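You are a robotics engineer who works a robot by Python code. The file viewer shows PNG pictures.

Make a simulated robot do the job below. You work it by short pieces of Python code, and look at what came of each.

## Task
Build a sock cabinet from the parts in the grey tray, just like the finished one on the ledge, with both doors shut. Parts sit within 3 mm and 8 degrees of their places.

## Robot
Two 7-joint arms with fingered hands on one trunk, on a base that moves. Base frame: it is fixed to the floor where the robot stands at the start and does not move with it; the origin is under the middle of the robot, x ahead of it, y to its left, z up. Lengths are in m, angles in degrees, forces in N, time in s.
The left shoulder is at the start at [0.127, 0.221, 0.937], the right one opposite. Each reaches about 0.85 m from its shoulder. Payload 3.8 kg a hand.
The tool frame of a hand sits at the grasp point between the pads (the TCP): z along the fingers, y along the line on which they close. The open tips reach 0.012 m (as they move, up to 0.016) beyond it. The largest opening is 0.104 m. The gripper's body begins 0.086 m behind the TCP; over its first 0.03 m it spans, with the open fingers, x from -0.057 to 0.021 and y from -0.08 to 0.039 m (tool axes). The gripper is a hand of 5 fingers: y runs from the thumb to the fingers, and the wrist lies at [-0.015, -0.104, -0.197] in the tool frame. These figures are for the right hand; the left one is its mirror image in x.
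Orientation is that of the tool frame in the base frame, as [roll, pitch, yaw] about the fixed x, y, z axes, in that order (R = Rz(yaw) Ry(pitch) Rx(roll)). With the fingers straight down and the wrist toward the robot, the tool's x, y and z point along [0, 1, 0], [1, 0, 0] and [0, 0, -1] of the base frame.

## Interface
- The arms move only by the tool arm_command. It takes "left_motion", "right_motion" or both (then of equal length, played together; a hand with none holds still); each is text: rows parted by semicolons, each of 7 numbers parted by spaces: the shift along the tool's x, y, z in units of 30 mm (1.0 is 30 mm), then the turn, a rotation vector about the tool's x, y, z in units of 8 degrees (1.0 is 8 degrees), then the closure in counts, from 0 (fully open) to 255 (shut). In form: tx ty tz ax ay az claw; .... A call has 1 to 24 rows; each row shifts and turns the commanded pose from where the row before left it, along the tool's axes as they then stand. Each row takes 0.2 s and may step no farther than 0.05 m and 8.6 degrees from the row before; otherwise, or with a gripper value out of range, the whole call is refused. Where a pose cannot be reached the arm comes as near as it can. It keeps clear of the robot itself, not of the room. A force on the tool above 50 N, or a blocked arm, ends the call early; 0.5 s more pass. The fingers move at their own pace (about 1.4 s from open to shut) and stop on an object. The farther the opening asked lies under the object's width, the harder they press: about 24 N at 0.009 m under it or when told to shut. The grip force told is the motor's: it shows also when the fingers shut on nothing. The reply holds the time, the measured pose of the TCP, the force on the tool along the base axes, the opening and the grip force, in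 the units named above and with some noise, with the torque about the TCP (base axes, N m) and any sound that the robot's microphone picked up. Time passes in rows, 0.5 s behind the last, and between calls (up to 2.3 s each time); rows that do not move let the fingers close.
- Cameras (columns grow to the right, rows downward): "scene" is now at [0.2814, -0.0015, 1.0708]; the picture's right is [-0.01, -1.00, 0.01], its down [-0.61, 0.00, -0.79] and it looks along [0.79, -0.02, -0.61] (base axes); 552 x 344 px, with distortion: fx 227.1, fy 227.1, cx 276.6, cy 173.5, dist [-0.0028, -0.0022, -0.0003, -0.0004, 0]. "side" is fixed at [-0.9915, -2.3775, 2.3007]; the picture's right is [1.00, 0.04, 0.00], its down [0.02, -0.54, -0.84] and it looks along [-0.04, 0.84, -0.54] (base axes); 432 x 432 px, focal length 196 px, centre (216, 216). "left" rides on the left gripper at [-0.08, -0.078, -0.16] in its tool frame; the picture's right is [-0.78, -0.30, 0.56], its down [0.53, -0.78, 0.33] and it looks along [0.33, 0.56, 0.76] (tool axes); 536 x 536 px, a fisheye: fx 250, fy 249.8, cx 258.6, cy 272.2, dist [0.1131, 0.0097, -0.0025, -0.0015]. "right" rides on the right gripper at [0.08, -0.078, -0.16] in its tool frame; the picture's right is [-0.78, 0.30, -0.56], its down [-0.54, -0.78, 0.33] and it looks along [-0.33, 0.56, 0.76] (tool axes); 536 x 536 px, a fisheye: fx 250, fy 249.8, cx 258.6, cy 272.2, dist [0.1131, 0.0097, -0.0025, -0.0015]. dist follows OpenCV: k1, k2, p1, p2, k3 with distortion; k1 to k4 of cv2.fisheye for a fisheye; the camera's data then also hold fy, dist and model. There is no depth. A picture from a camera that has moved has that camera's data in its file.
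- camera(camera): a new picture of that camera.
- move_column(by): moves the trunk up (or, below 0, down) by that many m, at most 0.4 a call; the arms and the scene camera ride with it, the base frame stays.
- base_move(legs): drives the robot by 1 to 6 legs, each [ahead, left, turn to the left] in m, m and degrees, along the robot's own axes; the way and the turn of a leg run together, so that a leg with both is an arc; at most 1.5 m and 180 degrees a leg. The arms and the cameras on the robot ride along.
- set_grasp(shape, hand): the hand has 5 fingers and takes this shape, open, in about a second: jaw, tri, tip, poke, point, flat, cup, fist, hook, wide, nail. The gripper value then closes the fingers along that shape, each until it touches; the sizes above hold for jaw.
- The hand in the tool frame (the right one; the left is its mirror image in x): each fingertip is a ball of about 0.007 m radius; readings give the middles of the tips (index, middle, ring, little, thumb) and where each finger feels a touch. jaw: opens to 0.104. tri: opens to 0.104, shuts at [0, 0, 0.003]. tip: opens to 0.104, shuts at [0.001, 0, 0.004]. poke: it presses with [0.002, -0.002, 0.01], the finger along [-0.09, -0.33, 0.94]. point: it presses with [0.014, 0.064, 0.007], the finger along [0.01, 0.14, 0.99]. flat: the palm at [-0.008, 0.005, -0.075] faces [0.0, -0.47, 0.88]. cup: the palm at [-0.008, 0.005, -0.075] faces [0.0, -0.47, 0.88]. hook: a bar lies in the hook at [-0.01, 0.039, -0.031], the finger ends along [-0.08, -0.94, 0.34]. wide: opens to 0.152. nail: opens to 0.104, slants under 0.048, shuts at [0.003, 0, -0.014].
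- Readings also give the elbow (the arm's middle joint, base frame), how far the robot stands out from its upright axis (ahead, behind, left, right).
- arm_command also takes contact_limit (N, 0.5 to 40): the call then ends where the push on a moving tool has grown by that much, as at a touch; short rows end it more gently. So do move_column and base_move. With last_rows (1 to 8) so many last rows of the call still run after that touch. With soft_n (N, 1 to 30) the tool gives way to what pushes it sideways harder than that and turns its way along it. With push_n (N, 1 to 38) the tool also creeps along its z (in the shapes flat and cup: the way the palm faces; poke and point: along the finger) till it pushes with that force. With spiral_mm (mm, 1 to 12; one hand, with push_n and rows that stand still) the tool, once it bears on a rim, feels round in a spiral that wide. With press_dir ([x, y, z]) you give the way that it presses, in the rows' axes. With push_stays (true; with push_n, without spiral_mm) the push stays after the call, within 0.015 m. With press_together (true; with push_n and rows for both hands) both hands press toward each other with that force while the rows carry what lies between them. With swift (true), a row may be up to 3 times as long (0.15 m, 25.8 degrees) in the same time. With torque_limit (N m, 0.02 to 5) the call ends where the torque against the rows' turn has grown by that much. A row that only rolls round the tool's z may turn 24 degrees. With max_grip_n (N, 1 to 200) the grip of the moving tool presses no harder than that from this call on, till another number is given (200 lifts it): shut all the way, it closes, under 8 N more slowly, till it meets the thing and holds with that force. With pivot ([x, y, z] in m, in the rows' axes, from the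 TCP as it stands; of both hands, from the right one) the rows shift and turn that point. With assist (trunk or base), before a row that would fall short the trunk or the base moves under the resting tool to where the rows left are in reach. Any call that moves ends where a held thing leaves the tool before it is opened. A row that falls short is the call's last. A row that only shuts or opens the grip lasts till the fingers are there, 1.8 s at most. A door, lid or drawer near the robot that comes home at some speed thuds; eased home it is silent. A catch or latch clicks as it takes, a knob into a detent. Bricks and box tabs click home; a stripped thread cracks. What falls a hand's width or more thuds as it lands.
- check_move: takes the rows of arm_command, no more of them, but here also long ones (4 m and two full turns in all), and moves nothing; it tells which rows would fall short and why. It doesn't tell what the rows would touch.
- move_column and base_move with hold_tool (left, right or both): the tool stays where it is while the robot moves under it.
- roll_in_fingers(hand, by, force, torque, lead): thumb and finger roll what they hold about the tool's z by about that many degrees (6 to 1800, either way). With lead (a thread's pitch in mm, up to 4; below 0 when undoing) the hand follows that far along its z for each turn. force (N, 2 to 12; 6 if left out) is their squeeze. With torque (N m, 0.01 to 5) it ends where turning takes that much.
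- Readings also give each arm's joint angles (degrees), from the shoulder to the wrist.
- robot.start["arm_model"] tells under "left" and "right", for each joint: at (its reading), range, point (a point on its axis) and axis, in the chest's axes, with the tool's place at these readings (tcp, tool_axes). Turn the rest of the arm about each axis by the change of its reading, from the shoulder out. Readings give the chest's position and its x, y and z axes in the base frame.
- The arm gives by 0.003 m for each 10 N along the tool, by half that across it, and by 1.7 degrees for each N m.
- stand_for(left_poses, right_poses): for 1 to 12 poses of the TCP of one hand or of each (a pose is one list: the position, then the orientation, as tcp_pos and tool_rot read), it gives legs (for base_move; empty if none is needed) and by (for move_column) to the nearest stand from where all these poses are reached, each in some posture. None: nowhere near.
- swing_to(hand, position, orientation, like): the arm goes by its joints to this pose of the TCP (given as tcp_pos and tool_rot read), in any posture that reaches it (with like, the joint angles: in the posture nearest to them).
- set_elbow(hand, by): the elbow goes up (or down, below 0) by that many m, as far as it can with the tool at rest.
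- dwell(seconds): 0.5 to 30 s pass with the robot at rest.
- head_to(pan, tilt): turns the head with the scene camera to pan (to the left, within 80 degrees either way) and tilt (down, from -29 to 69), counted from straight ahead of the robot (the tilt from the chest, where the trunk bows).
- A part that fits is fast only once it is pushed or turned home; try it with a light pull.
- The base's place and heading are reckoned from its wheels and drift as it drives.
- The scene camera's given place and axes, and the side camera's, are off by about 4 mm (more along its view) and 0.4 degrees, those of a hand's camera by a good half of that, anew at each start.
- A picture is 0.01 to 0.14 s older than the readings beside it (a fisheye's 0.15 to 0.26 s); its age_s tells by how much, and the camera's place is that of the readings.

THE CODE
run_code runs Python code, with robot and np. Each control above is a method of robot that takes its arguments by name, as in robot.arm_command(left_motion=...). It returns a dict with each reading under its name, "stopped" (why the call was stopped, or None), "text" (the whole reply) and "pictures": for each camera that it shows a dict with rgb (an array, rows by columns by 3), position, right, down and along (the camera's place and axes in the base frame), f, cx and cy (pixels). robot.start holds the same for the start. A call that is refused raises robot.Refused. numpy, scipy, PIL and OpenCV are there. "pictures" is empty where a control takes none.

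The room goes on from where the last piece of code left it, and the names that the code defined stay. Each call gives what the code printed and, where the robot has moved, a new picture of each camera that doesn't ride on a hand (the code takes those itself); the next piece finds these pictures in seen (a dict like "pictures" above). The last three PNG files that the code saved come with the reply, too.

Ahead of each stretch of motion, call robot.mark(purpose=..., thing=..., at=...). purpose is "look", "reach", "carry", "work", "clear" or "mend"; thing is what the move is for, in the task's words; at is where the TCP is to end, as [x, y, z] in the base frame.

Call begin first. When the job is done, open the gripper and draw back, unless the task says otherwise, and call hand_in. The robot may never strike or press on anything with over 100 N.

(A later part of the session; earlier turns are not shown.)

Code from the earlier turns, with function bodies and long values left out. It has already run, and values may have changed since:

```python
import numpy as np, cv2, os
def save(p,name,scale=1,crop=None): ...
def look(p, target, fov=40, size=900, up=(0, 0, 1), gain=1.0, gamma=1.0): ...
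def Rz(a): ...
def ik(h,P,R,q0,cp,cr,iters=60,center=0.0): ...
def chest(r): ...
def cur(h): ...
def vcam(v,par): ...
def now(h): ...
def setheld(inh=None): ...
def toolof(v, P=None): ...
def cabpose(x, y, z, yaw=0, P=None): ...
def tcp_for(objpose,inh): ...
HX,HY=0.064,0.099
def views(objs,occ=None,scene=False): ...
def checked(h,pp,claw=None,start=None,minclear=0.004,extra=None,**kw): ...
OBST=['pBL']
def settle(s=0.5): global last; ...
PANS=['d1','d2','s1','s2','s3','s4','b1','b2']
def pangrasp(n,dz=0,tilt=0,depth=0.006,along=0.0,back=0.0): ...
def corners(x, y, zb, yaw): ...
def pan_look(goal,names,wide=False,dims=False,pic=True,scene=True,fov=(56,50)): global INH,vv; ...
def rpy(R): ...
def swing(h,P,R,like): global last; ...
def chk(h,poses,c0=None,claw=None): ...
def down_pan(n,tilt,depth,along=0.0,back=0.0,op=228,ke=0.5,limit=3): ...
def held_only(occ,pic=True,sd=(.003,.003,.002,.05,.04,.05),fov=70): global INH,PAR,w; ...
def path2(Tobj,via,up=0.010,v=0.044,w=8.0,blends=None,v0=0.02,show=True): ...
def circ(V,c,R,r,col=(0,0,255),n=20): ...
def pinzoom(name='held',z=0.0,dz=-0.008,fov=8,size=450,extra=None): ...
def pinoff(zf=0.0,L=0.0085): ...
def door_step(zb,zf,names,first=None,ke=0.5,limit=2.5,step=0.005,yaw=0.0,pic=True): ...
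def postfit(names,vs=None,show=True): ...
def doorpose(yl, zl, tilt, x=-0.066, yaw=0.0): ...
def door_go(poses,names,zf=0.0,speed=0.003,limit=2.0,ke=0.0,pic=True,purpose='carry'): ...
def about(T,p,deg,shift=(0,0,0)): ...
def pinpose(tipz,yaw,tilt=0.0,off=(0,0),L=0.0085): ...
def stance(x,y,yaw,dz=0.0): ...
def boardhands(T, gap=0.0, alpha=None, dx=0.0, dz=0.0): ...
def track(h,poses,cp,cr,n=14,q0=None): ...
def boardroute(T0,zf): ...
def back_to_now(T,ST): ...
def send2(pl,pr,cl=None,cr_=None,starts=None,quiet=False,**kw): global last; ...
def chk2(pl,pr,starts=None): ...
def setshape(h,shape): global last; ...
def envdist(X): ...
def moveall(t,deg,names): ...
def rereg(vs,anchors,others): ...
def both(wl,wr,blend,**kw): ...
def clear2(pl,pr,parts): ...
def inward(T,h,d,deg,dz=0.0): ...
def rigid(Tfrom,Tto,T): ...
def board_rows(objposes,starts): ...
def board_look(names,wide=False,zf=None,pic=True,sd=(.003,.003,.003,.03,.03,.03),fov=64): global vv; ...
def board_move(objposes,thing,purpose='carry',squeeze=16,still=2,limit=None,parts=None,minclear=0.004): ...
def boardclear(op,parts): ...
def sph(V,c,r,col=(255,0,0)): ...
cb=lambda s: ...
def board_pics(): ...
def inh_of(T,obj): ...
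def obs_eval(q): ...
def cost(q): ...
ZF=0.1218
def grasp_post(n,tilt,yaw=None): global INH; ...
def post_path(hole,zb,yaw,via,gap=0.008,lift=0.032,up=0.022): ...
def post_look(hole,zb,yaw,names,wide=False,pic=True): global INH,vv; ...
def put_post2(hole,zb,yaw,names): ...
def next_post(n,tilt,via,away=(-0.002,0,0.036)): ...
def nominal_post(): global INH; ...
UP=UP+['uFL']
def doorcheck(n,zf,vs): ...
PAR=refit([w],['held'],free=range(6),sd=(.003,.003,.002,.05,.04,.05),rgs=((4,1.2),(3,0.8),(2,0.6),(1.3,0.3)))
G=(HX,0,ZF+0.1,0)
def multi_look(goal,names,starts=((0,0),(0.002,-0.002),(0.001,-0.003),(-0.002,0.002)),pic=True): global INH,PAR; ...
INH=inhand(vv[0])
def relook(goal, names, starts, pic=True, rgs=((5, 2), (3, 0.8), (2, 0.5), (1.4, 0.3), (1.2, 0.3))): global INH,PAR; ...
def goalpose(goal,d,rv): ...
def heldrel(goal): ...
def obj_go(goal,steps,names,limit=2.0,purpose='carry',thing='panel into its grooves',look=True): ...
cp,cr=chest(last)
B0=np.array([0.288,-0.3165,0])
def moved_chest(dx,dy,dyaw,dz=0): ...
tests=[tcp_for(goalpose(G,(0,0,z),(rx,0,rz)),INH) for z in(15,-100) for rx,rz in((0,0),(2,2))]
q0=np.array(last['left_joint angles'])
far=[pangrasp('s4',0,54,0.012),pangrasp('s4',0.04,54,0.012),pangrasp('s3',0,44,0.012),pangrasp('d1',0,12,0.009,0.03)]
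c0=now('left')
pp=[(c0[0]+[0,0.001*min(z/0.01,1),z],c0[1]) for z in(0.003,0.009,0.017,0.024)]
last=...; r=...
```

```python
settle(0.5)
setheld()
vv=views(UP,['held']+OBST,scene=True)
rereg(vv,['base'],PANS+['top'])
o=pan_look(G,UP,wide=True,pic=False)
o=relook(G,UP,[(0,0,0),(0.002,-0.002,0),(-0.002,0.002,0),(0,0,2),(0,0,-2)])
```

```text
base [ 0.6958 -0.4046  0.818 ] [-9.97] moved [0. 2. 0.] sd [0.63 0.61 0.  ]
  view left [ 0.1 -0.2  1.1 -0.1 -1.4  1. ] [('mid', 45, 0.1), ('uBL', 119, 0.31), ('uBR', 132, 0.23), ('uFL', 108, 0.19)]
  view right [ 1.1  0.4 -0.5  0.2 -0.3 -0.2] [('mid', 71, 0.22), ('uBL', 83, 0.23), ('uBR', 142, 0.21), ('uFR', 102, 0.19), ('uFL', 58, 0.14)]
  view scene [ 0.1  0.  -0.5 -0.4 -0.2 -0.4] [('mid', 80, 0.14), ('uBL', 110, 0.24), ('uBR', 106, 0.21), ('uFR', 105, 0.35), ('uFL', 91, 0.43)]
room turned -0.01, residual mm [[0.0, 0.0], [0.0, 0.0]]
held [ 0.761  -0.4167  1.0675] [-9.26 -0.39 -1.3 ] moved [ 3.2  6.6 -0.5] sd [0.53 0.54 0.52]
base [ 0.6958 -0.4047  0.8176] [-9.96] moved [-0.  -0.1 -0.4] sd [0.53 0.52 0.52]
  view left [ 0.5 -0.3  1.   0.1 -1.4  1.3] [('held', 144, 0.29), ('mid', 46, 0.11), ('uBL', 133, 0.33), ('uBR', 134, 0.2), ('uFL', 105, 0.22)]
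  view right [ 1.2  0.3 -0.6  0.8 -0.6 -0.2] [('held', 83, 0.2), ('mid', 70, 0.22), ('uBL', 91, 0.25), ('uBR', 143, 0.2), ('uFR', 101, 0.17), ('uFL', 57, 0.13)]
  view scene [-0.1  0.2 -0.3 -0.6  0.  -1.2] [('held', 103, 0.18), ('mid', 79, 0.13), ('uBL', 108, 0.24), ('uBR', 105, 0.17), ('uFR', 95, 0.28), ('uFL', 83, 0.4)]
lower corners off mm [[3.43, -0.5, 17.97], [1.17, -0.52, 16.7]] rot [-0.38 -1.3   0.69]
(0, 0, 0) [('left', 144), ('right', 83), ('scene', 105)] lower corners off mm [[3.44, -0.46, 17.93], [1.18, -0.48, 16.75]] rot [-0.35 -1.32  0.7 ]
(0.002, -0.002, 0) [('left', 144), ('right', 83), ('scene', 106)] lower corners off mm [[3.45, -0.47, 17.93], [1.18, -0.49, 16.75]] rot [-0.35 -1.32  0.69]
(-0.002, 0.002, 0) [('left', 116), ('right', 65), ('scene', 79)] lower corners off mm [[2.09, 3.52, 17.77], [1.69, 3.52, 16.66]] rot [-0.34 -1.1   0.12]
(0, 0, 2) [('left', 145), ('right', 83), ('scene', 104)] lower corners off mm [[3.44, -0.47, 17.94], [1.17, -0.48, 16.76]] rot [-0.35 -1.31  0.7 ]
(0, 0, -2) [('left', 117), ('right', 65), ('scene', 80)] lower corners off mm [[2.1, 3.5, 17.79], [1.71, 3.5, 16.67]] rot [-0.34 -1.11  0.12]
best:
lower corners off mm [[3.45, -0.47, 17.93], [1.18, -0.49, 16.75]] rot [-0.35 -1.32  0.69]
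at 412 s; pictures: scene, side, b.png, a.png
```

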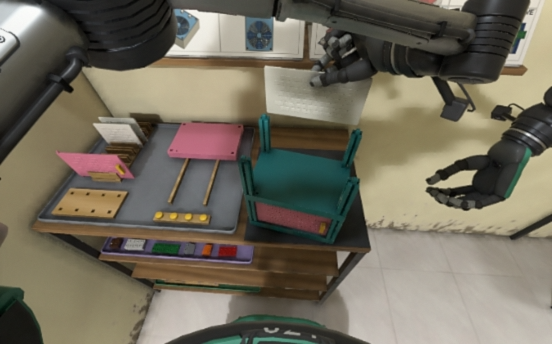

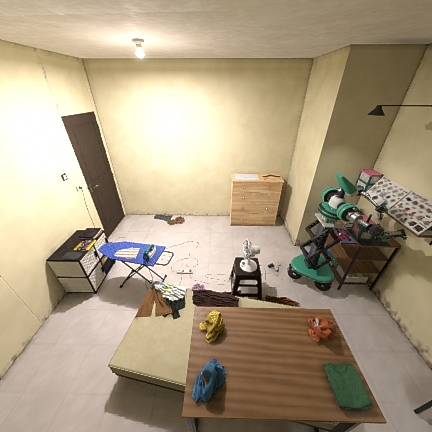

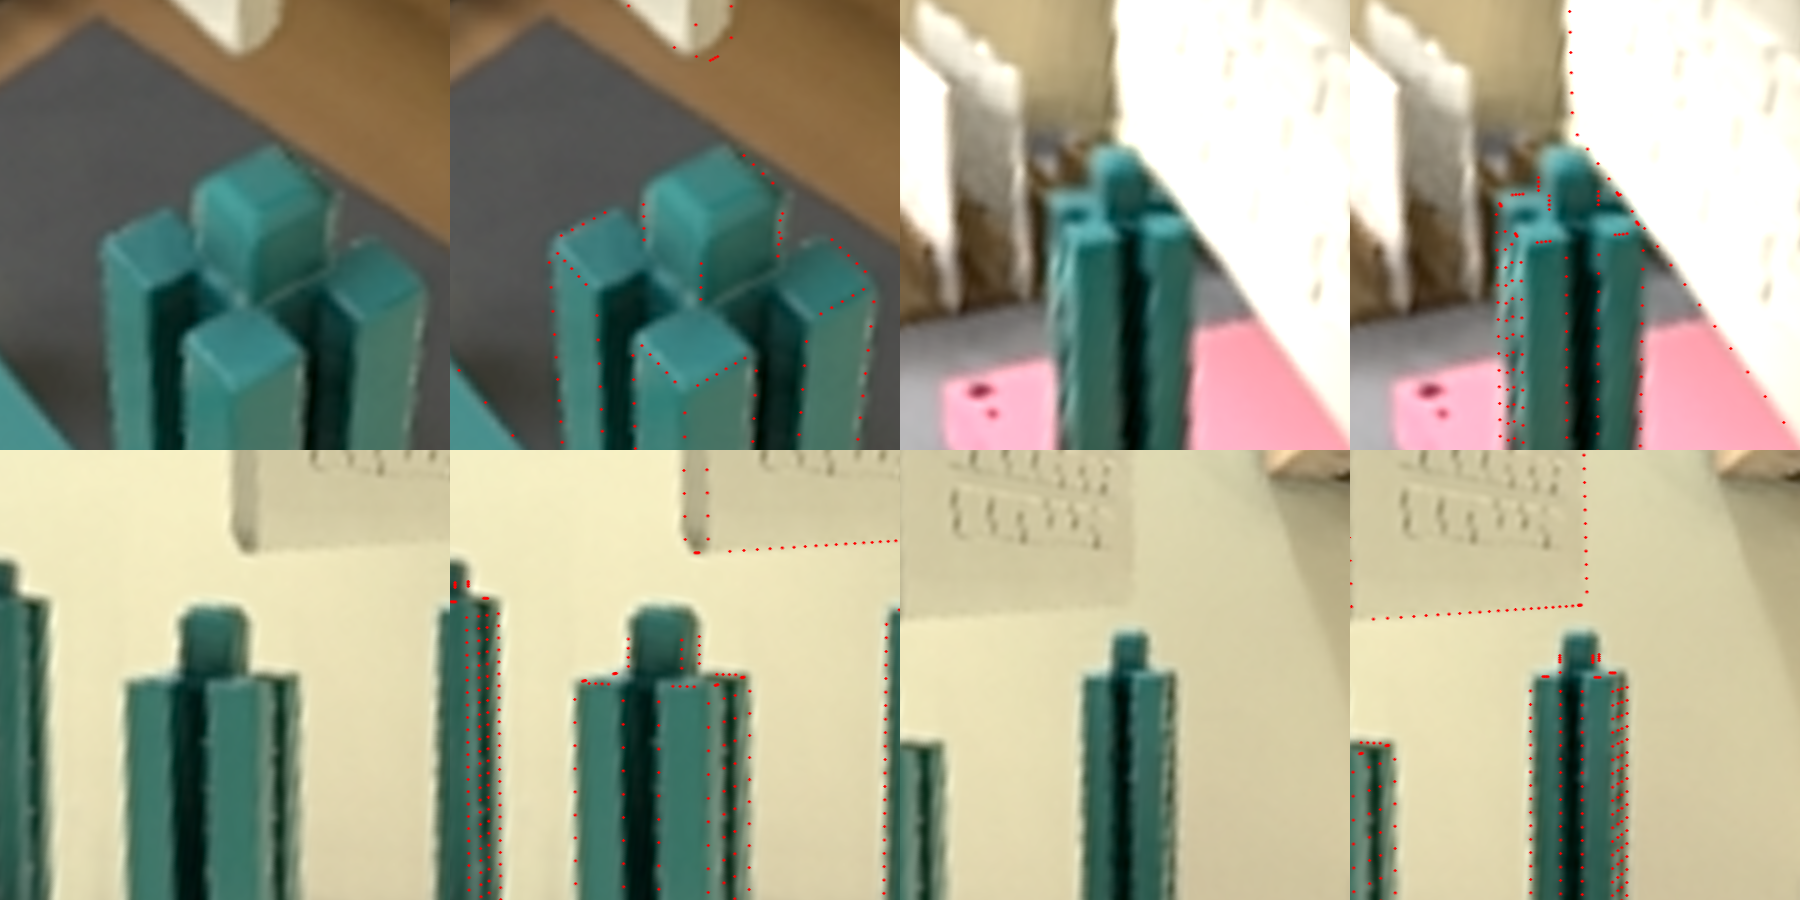

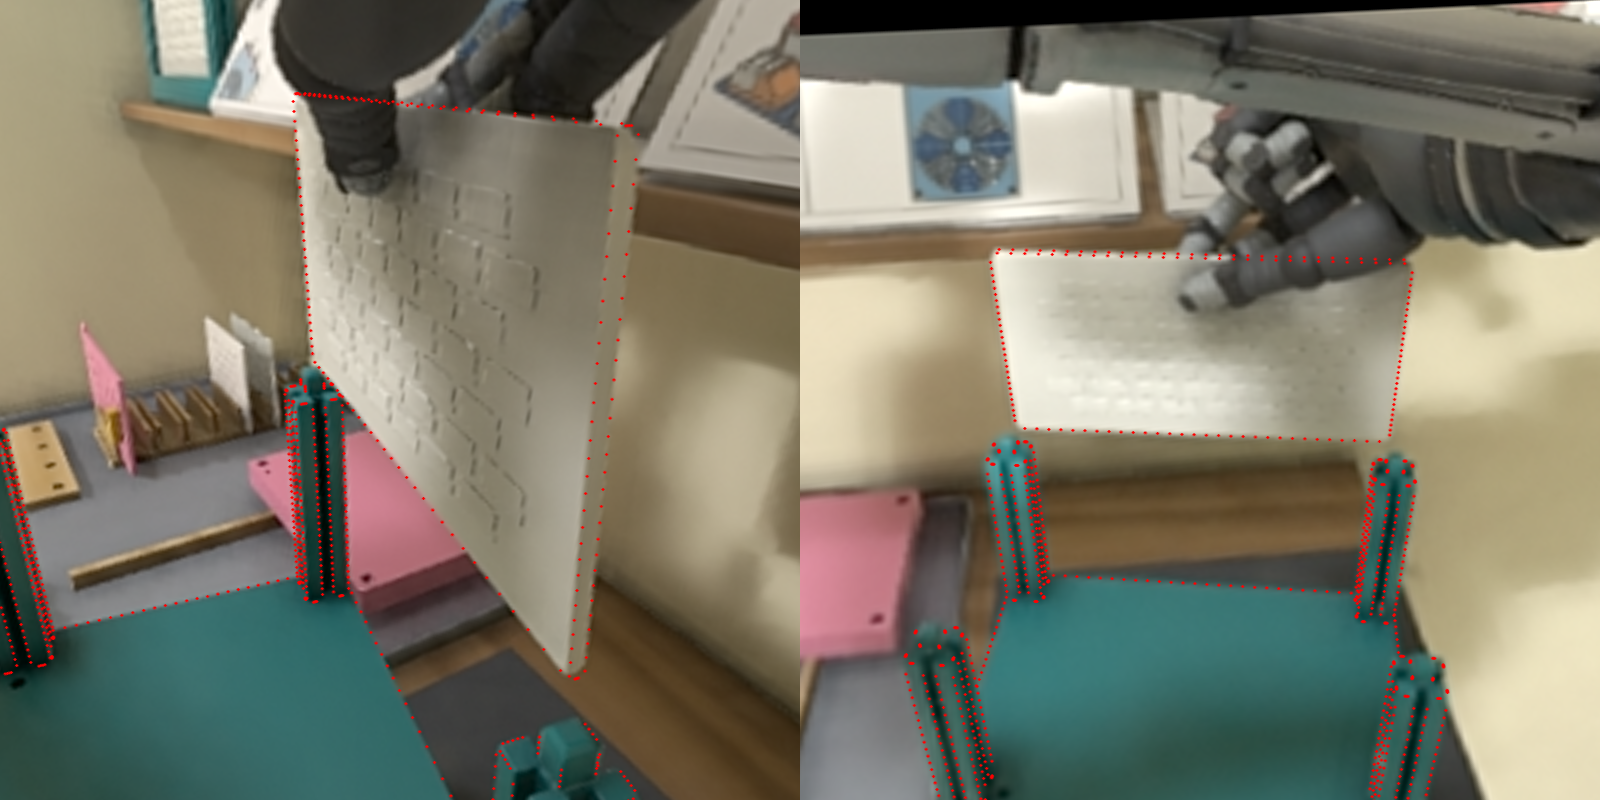

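```python
e=(cur('left')[0]-now('left')[0])*1000; print('err now',e.round(1))
b=Rz(10)@(e-np.array([0.9,-0.9,0]))*0.7; print(b)
bx,by=b[0],b[1]
o=obj_go(G,[((1.2+bx/2,by/2,15),(-0.2,-0.6,0.35)),((bx,by,12),(0,0,0)),((bx,by,9),(0,0,0)),((bx,by,6),(0,0,0)),((bx,by,4),(0,0,0)),((bx,by,2.3),(0,0,0))],UP)
```

```text
err now [-0.2  0.2 -0. ]
[-0.8735  0.6179 -0.008 ]
t 413.3 stopped None F [0.0, 0.7, -0.4] err [ 1.3  1.6 -1.1] q [110.1, -7.4, -102.4, 82.3, 52.4, -115.0, 55.4] tips [[-0.0077, 0.004, 0.004], [0.0088, 0.0071, 0.005]]
lower corners off mm [[-0.05, 1.09, 2.7], [0.02, 1.09, 1.99]] rot [-0.22 -0.15 -0.02]
(0, 0, 0) [('left', 144), ('right', 88), ('scene', 104)] lower corners off mm [[-0.05, 1.09, 2.7], [0.02, 1.09, 1.99]] rot [-0.22 -0.15 -0.02]
(0.002, -0.002, 0) [('left', 144), ('right', 87), ('scene', 103)] lower corners off mm [[-0.05, 1.09, 2.71], [0.03, 1.08, 1.99]] rot [-0.22 -0.16 -0.02]
(-0.002, 0.002, 0) [('left', 107), ('right', 85), ('scene', 78)] lower corners off mm [[-1.35, 4.99, 2.42], [0.17, 4.98, 2.23]] rot [-0.06  0.06 -0.46]
(0, 0, 2) [('left', 144), ('right', 87), ('scene', 103)] lower corners off mm [[-0.05, 1.1, 2.7], [0.02, 1.09, 2.0]] rot [-0.21 -0.15 -0.02]
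(0, 0, -2) [('left', 111), ('right', 85), ('scene', 78)] lower corners off mm [[-1.34, 4.98, 2.46], [0.2, 4.97, 2.15]] rot [-0.1   0.07 -0.47]
best:
lower corners off mm [[-0.05, 1.09, 2.7], [0.02, 1.09, 1.99]] rot [-0.22 -0.15 -0.02]
at 413 s; pictures: scene, side, b.png, a.png
```

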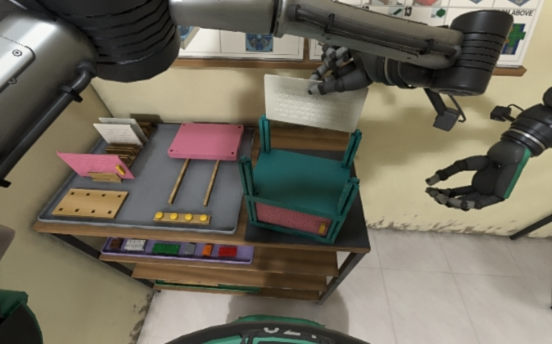

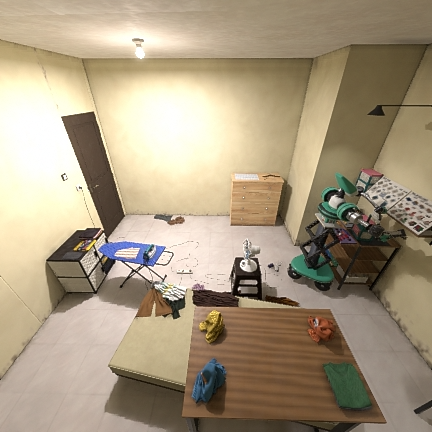

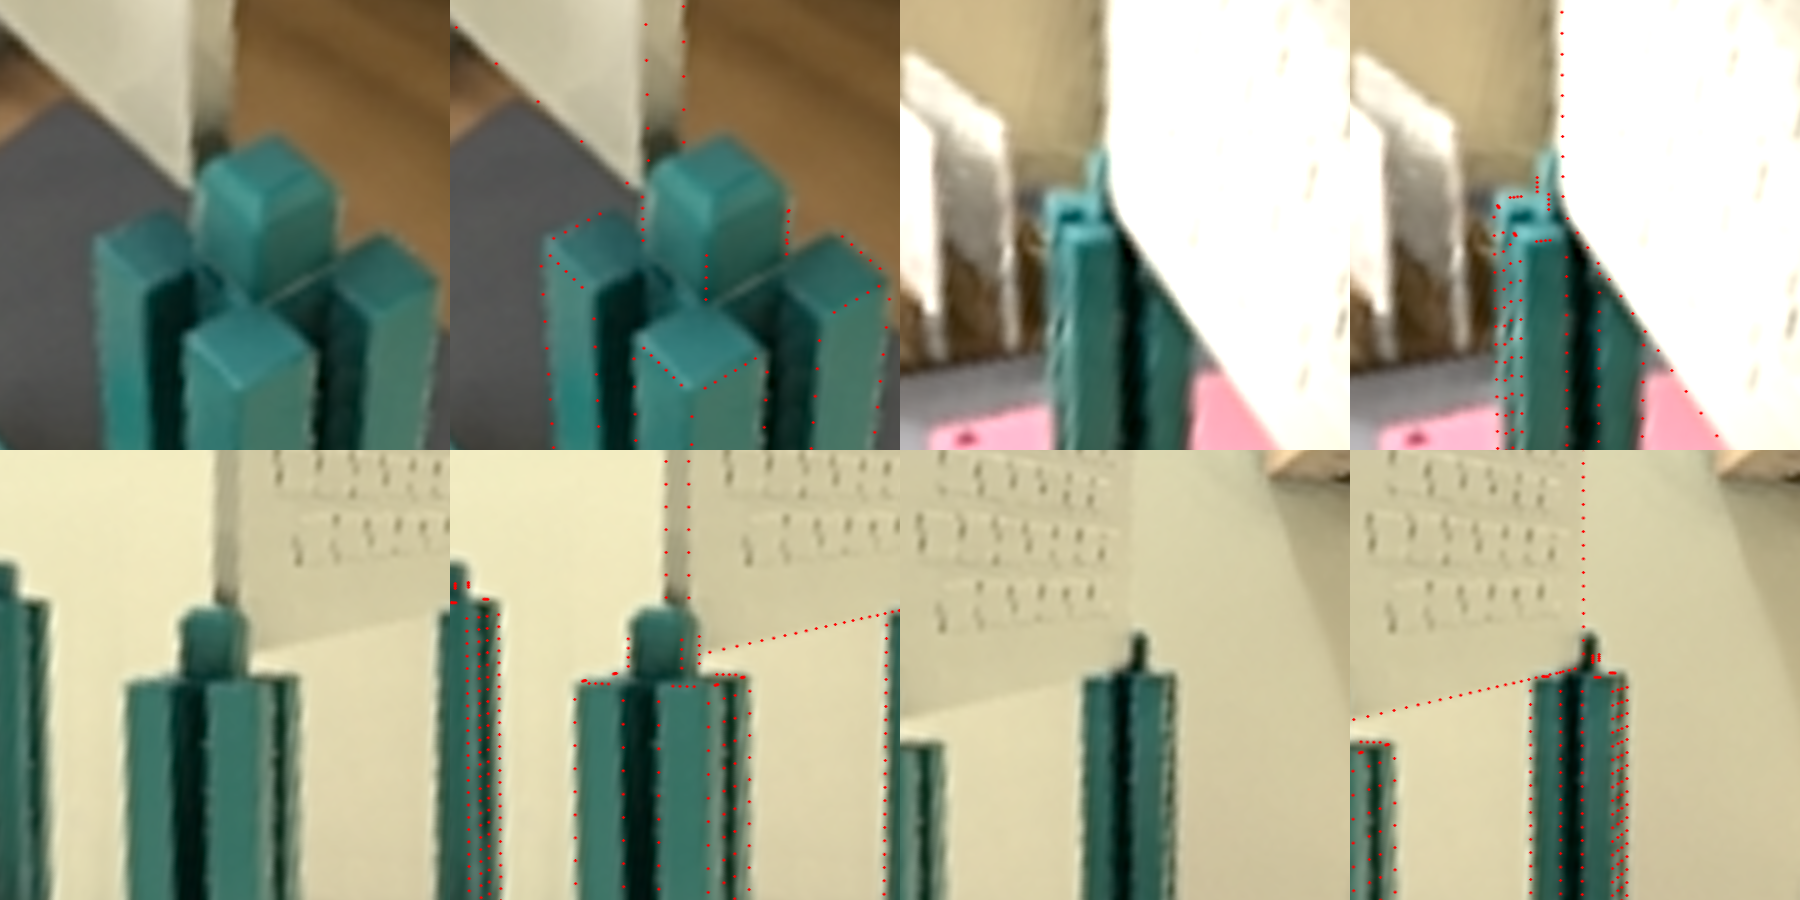

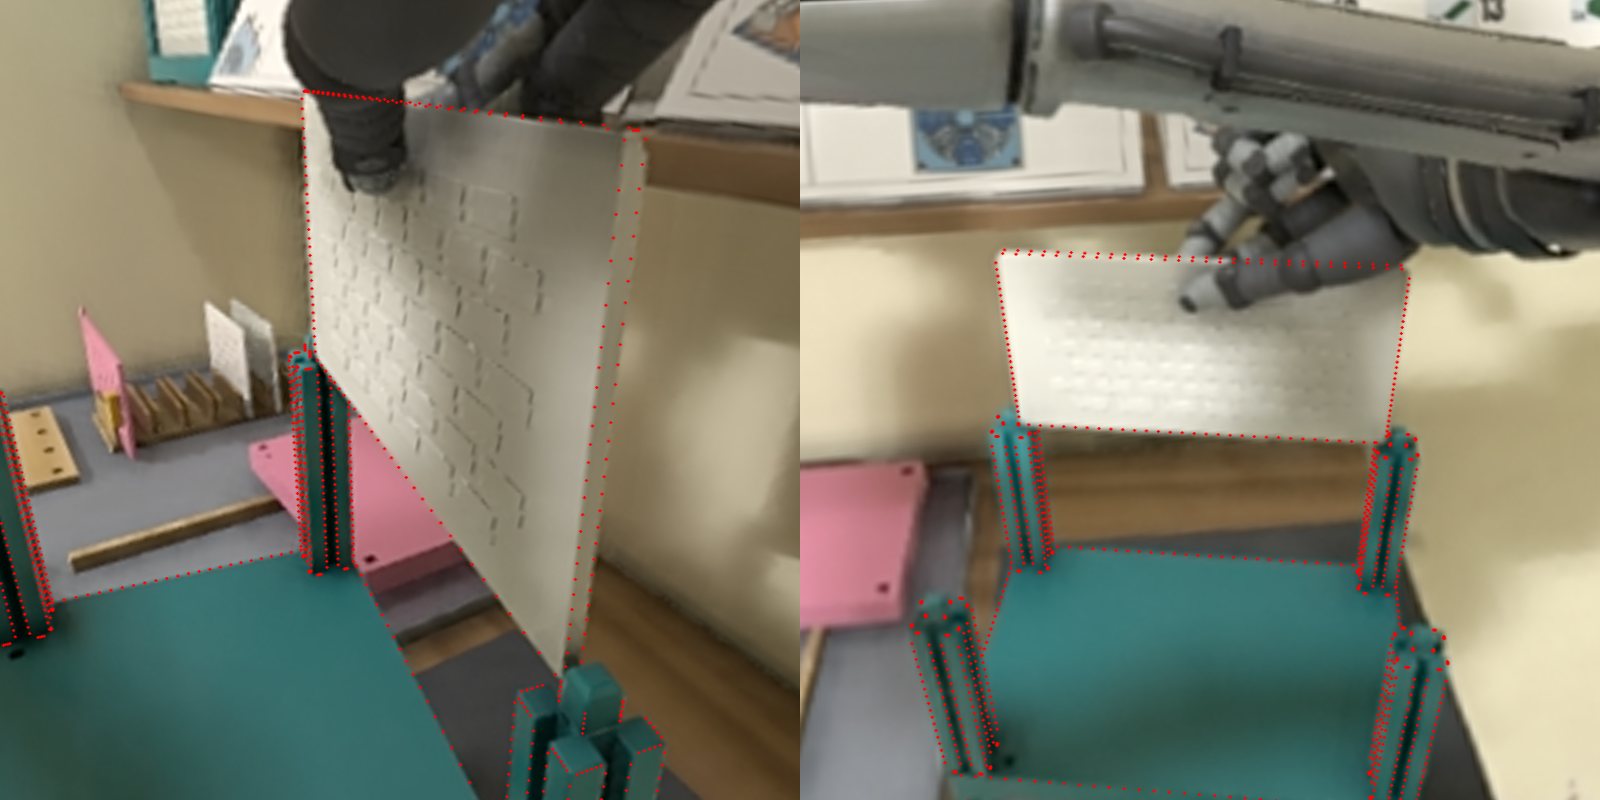

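```python
d,rv=heldrel(G)
o=obj_go(G,[((d[0],d[1]-0.2,0.5),rv),((d[0],d[1]-0.4,-1.5),rv),((d[0],d[1]-0.6,-3.5),rv),((d[0],d[1]-0.7,-6),rv)],UP)
```

```text
t 414.7 stopped None F [0.2, -0.9, 0.5] err [-0.7  0.1 -1.1] q [109.2, -7.6, -102.9, 82.4, 52.0, -115.0, 56.3] tips [[-0.0087, 0.0036, 0.0035], [0.0088, 0.0071, 0.005]]
lower corners off mm [[-3.39, -5.59, 1.65], [-1.8, -6.3, -14.57]] rot [-4.95  0.66 -0.51]
(0, 0, 0) [('left', 127), ('right', 109), ('scene', 106)] lower corners off mm [[-3.4, -5.54, 1.67], [-1.82, -6.25, -14.6]] rot [-4.96  0.67 -0.51]
(0.002, -0.002, 0) [('left', 127), ('right', 109), ('scene', 106)] lower corners off mm [[-3.41, -5.56, 1.67], [-1.81, -6.28, -14.6]] rot [-4.96  0.66 -0.52]
(-0.002, 0.002, 0) [('left', 95), ('right', 97), ('scene', 83)] lower corners off mm [[-4.65, -1.66, 1.6], [-1.22, -2.44, -15.18]] rot [-5.12  0.75 -1.08]
(0, 0, 2) [('left', 128), ('right', 109), ('scene', 105)] lower corners off mm [[-3.41, -5.55, 1.67], [-1.82, -6.26, -14.6]] rot [-4.96  0.67 -0.51]
(0, 0, -2) [('left', 94), ('right', 97), ('scene', 84)] lower corners off mm [[-4.66, -1.77, 1.58], [-1.21, -2.56, -15.18]] rot [-5.11  0.76 -1.09]
best:
lower corners off mm [[-3.4, -5.54, 1.67], [-1.82, -6.25, -14.6]] rot [-4.96  0.67 -0.51]
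at 415 s; pictures: scene, side, b.png, a.png
```

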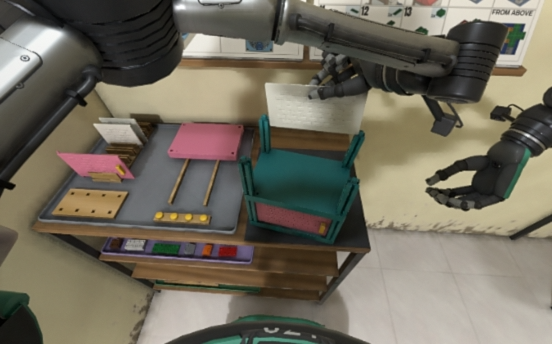

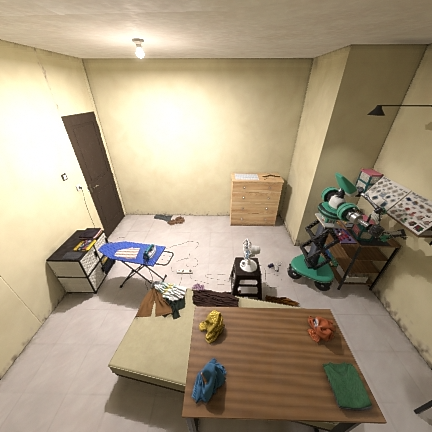

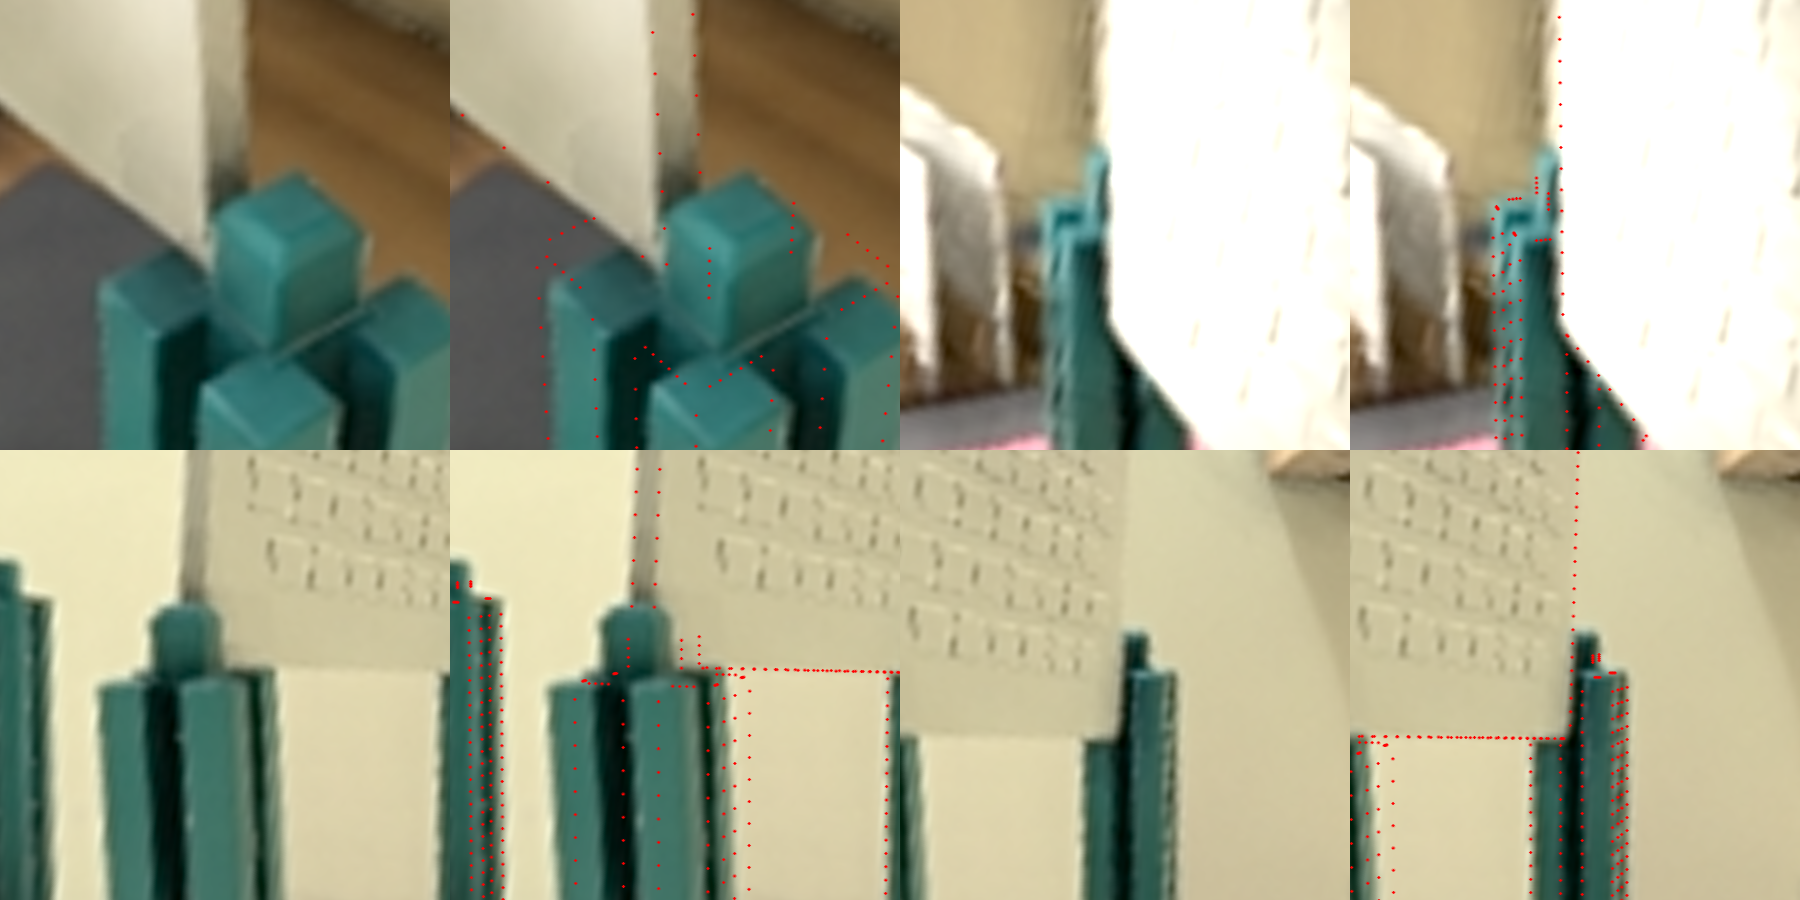

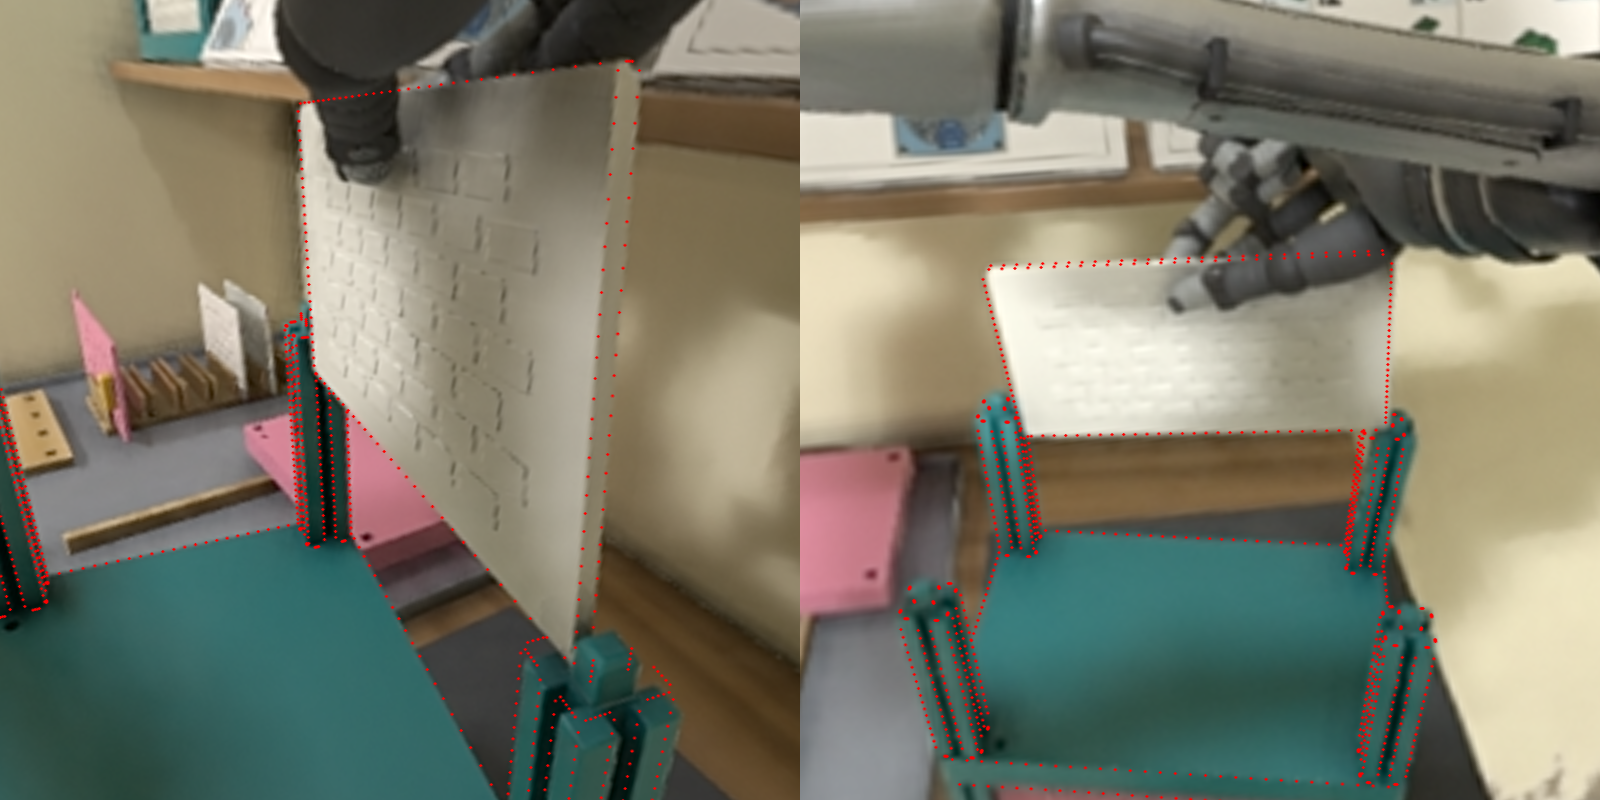

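```python
Pm,Rm=toolof(vv[0])
INH=inh_of((Pm,Rm),goalpose(G,(-1.5,1.2,-6.6),(-0.22,0.1,-0.15)))
rx=-5
steps=[((-1.8,-2.3,-5.6),(-2.6,0,0)),((-2.2,-5.0,-4.0),(rx,0,0)),((-2.5,-3,-4),(rx,0,0)),((-2.5,-1.2,-4),(rx,0,0))]+[((x,-1.2,-4),(rx,0,0)) for x in(-1.6,-0.7,0.2,1.1,2.0)]+[((0.5,-0.5,-4),(rx,0,0))]
o=obj_go(G,steps,UP,purpose='mend',limit=2.5)
```

```text
t 417.3 stopped None F [-0.5, -0.3, -0.5] err [ 1.   1.4 -0.2] q [107.0, -4.0, -99.0, 84.7, 49.9, -114.7, 56.9] tips [[-0.0087, 0.0036, 0.0035], [0.0088, 0.0071, 0.005]]
lower corners off mm [[0.21, -1.92, 4.85], [1.32, -2.78, -13.11]] rot [-5.48  0.12 -0.35]
(0, 0, 0) [('left', 147), ('right', 105), ('scene', 100)] lower corners off mm [[0.2, -1.92, 4.85], [1.31, -2.78, -13.12]] rot [-5.49  0.13 -0.35]
(0.002, -0.002, 0) [('left', 148), ('right', 105), ('scene', 101)] lower corners off mm [[0.2, -1.93, 4.84], [1.32, -2.79, -13.12]] rot [-5.49  0.12 -0.35]
(-0.002, 0.002, 0) [('left', 115), ('right', 87), ('scene', 84)] lower corners off mm [[-1.18, 1.66, 4.71], [1.84, 0.72, -13.82]] rot [-5.65  0.42 -0.94]
(0, 0, 2) [('left', 148), ('right', 105), ('scene', 101)] lower corners off mm [[0.21, -1.92, 4.85], [1.32, -2.78, -13.12]] rot [-5.49  0.11 -0.34]
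(0, 0, -2) [('left', 114), ('right', 87), ('scene', 83)] lower corners off mm [[-1.16, 1.65, 4.72], [1.86, 0.71, -13.82]] rot [-5.66  0.4  -0.94]
best:
lower corners off mm [[0.2, -1.93, 4.84], [1.32, -2.79, -13.12]] rot [-5.49  0.12 -0.35]
at 417 s; pictures: scene, side, b.png, a.png
```

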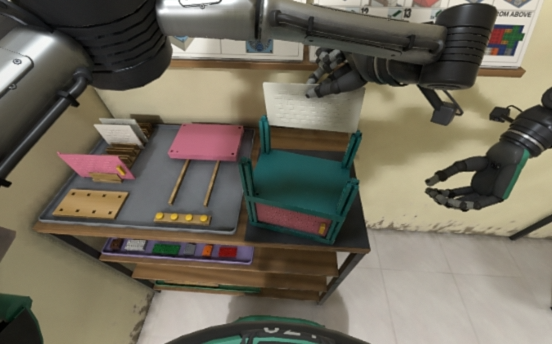

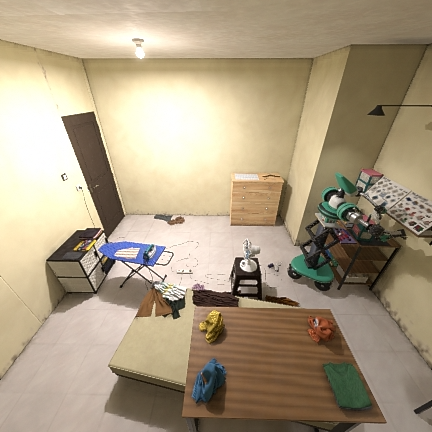

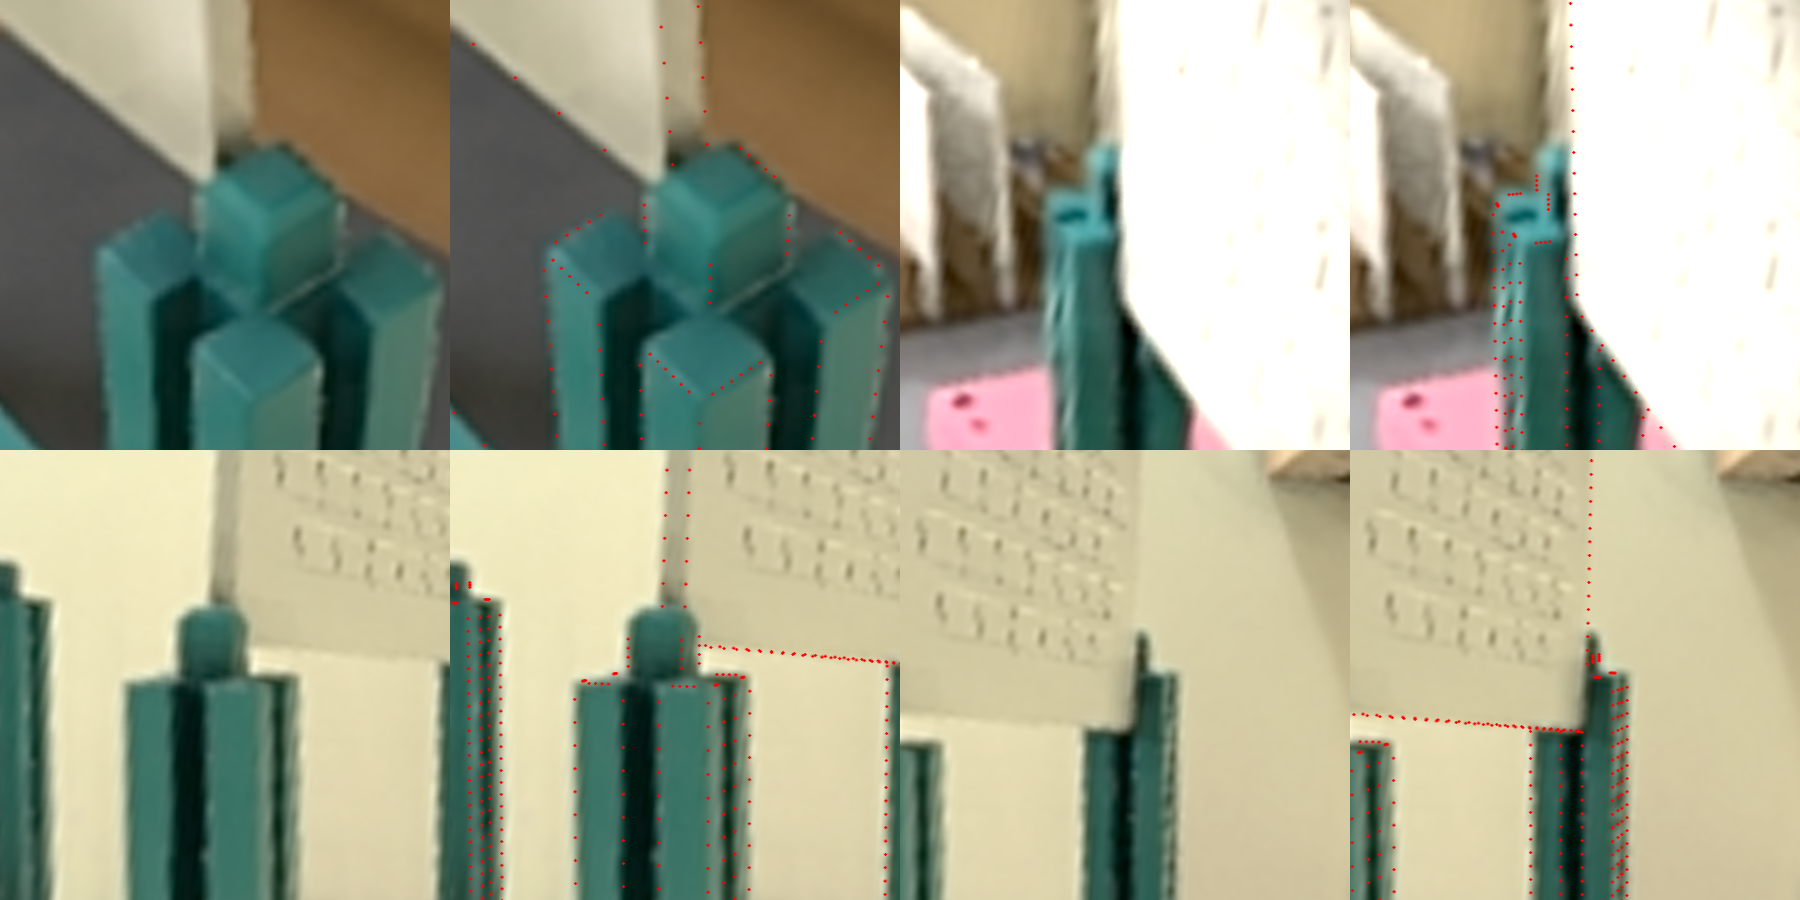

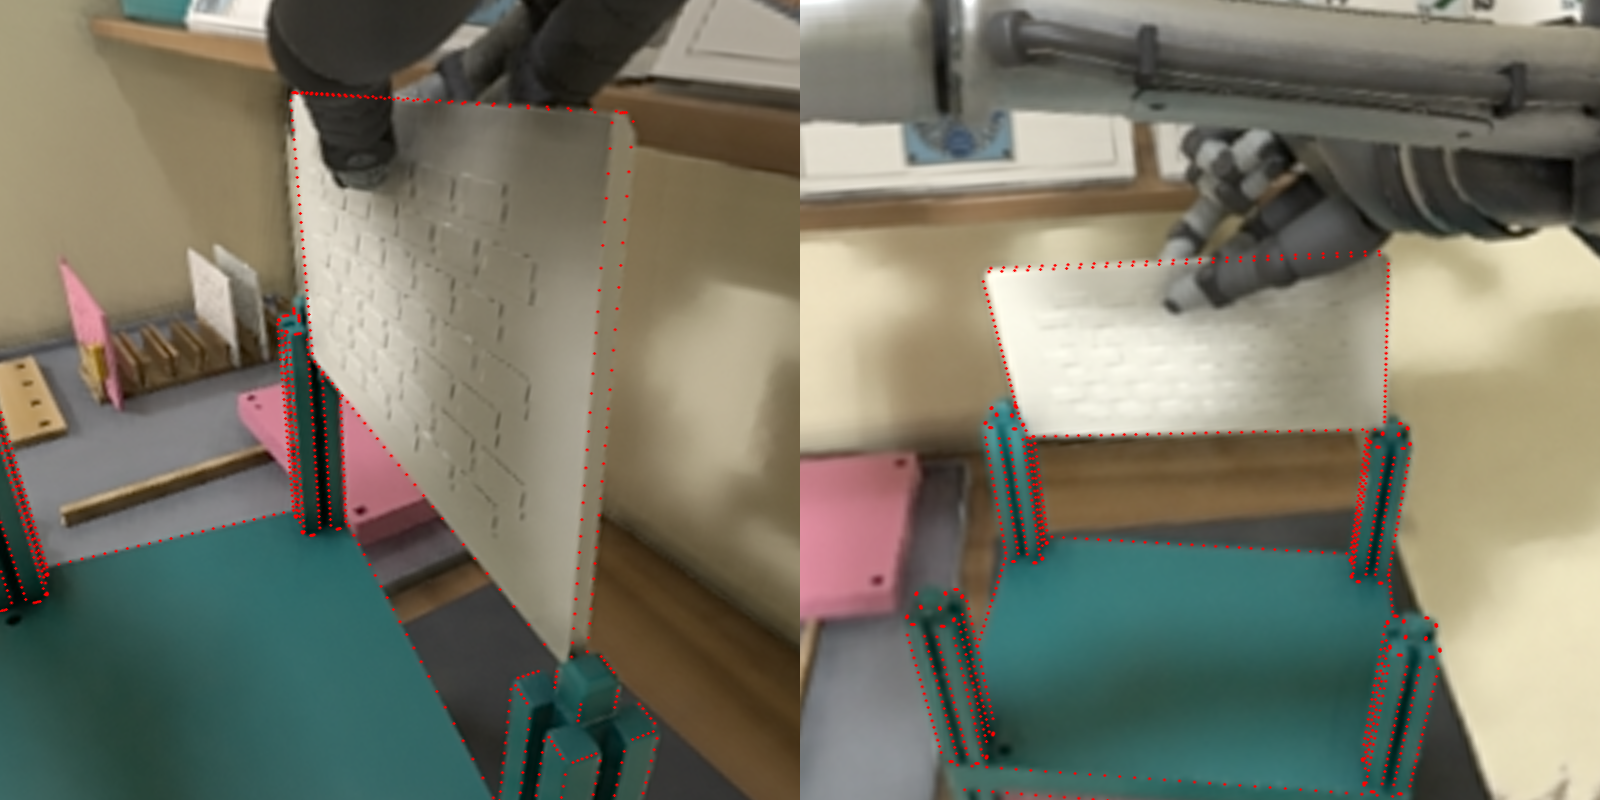

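```python
postfit(['uBL','uBR','uFR'])
c=cabpose(HX,0.092,ZF+0.095)[0]
save(np.hstack([look(vcam(w_,PAR),c,f_,600,gain=1.3,gamma=0.8)['rgb'] for w_,f_ in zip(vv,(9,8,12))]),'a.png')
```

```text
uBL foot [0.  0.2] tenon [0.4 0.4]
uBR foot [-0.   0.3] tenon [-0.  -0.4]
uFR foot [ 0.1 -0. ] tenon [-0.1  0.4]
at 417 s; pictures: a.png
```

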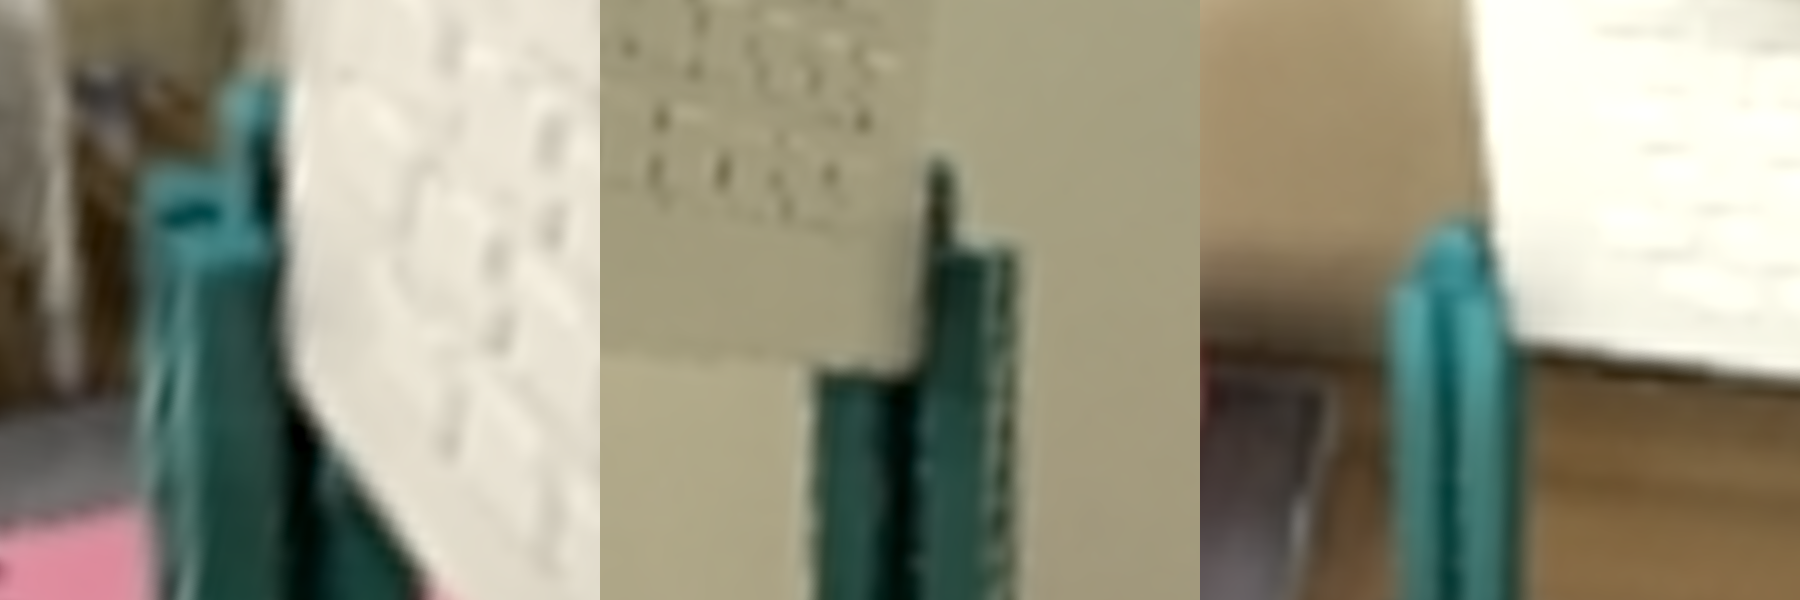

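```python
def ends(xn,xf,y,z,rx,L=188.0): return ((0.5*(xn+xf),y,z),(rx,0,np.degrees((xn-xf)/L)))
steps=[ends(0,0.5,1.5,-4,-5.5),ends(0,0.3,4.4,-4.5,-5),ends(-0.5,0.3,4.4,-7,-3.5),ends(-1,0.3,4.4,-10,-2),ends(-1.8,0.3,4.4,-12,-0.7),ends(-2.6,0.3,2.5,-13,0),ends(-2.6,0.3,0.8,-13,0)]
steps+=[ends(x,0.3,0.8,-13,0) for x in(-1.6,-0.6,0.4,1.4,2.4)]+[ends(0.3,0.3,0,-14,0)]
o=obj_go(G,steps,UP,purpose='work',limit=2.5)
postfit(['uBL','uBR','uFR'])
```

```text
t 420.8 stopped None F [-0.8, -0.4, -1.7] err [ 0.   0.2 -1.7] q [107.3, -8.5, -103.2, 81.2, 50.1, -115.4, 56.2] tips [[-0.0087, 0.0036, 0.0035], [0.0088, 0.0071, 0.005]]
lower corners off mm [[1.29, -0.59, -14.18], [0.95, -0.59, -14.43]] rot [-0.08 -0.55  0.11]
(0, 0, 0) [('left', 138), ('right', 88), ('scene', 97)] lower corners off mm [[1.3, -0.56, -14.12], [0.96, -0.56, -14.42]] rot [-0.09 -0.57  0.11]
(0.002, -0.002, 0) [('left', 139), ('right', 87), ('scene', 96)] lower corners off mm [[1.3, -0.6, -14.18], [0.96, -0.6, -14.43]] rot [-0.08 -0.56  0.1 ]
(-0.002, 0.002, 0) [('left', 110), ('right', 84), ('scene', 80)] lower corners off mm [[-0.14, 3.05, -13.7], [1.31, 3.04, -14.53]] rot [-0.25 -0.34 -0.44]
(0, 0, 2) [('left', 138), ('right', 88), ('scene', 97)] lower corners off mm [[1.31, -0.56, -14.12], [0.96, -0.56, -14.42]] rot [-0.09 -0.57  0.11]
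(0, 0, -2) [('left', 110), ('right', 85), ('scene', 81)] lower corners off mm [[-0.15, 3.03, -13.7], [1.31, 3.02, -14.55]] rot [-0.26 -0.34 -0.44]
best:
lower corners off mm [[1.3, -0.56, -14.12], [0.96, -0.56, -14.42]] rot [-0.09 -0.57  0.11]
uBL foot [0.1 0.4] tenon [0.4 0.5]
uBR foot [0.1 0.7] tenon [ 0.  -0.8]
uFR foot [ 0.2 -0.1] tenon [0.  0.4]
at 421 s; pictures: scene, side, b.png, a.png
```

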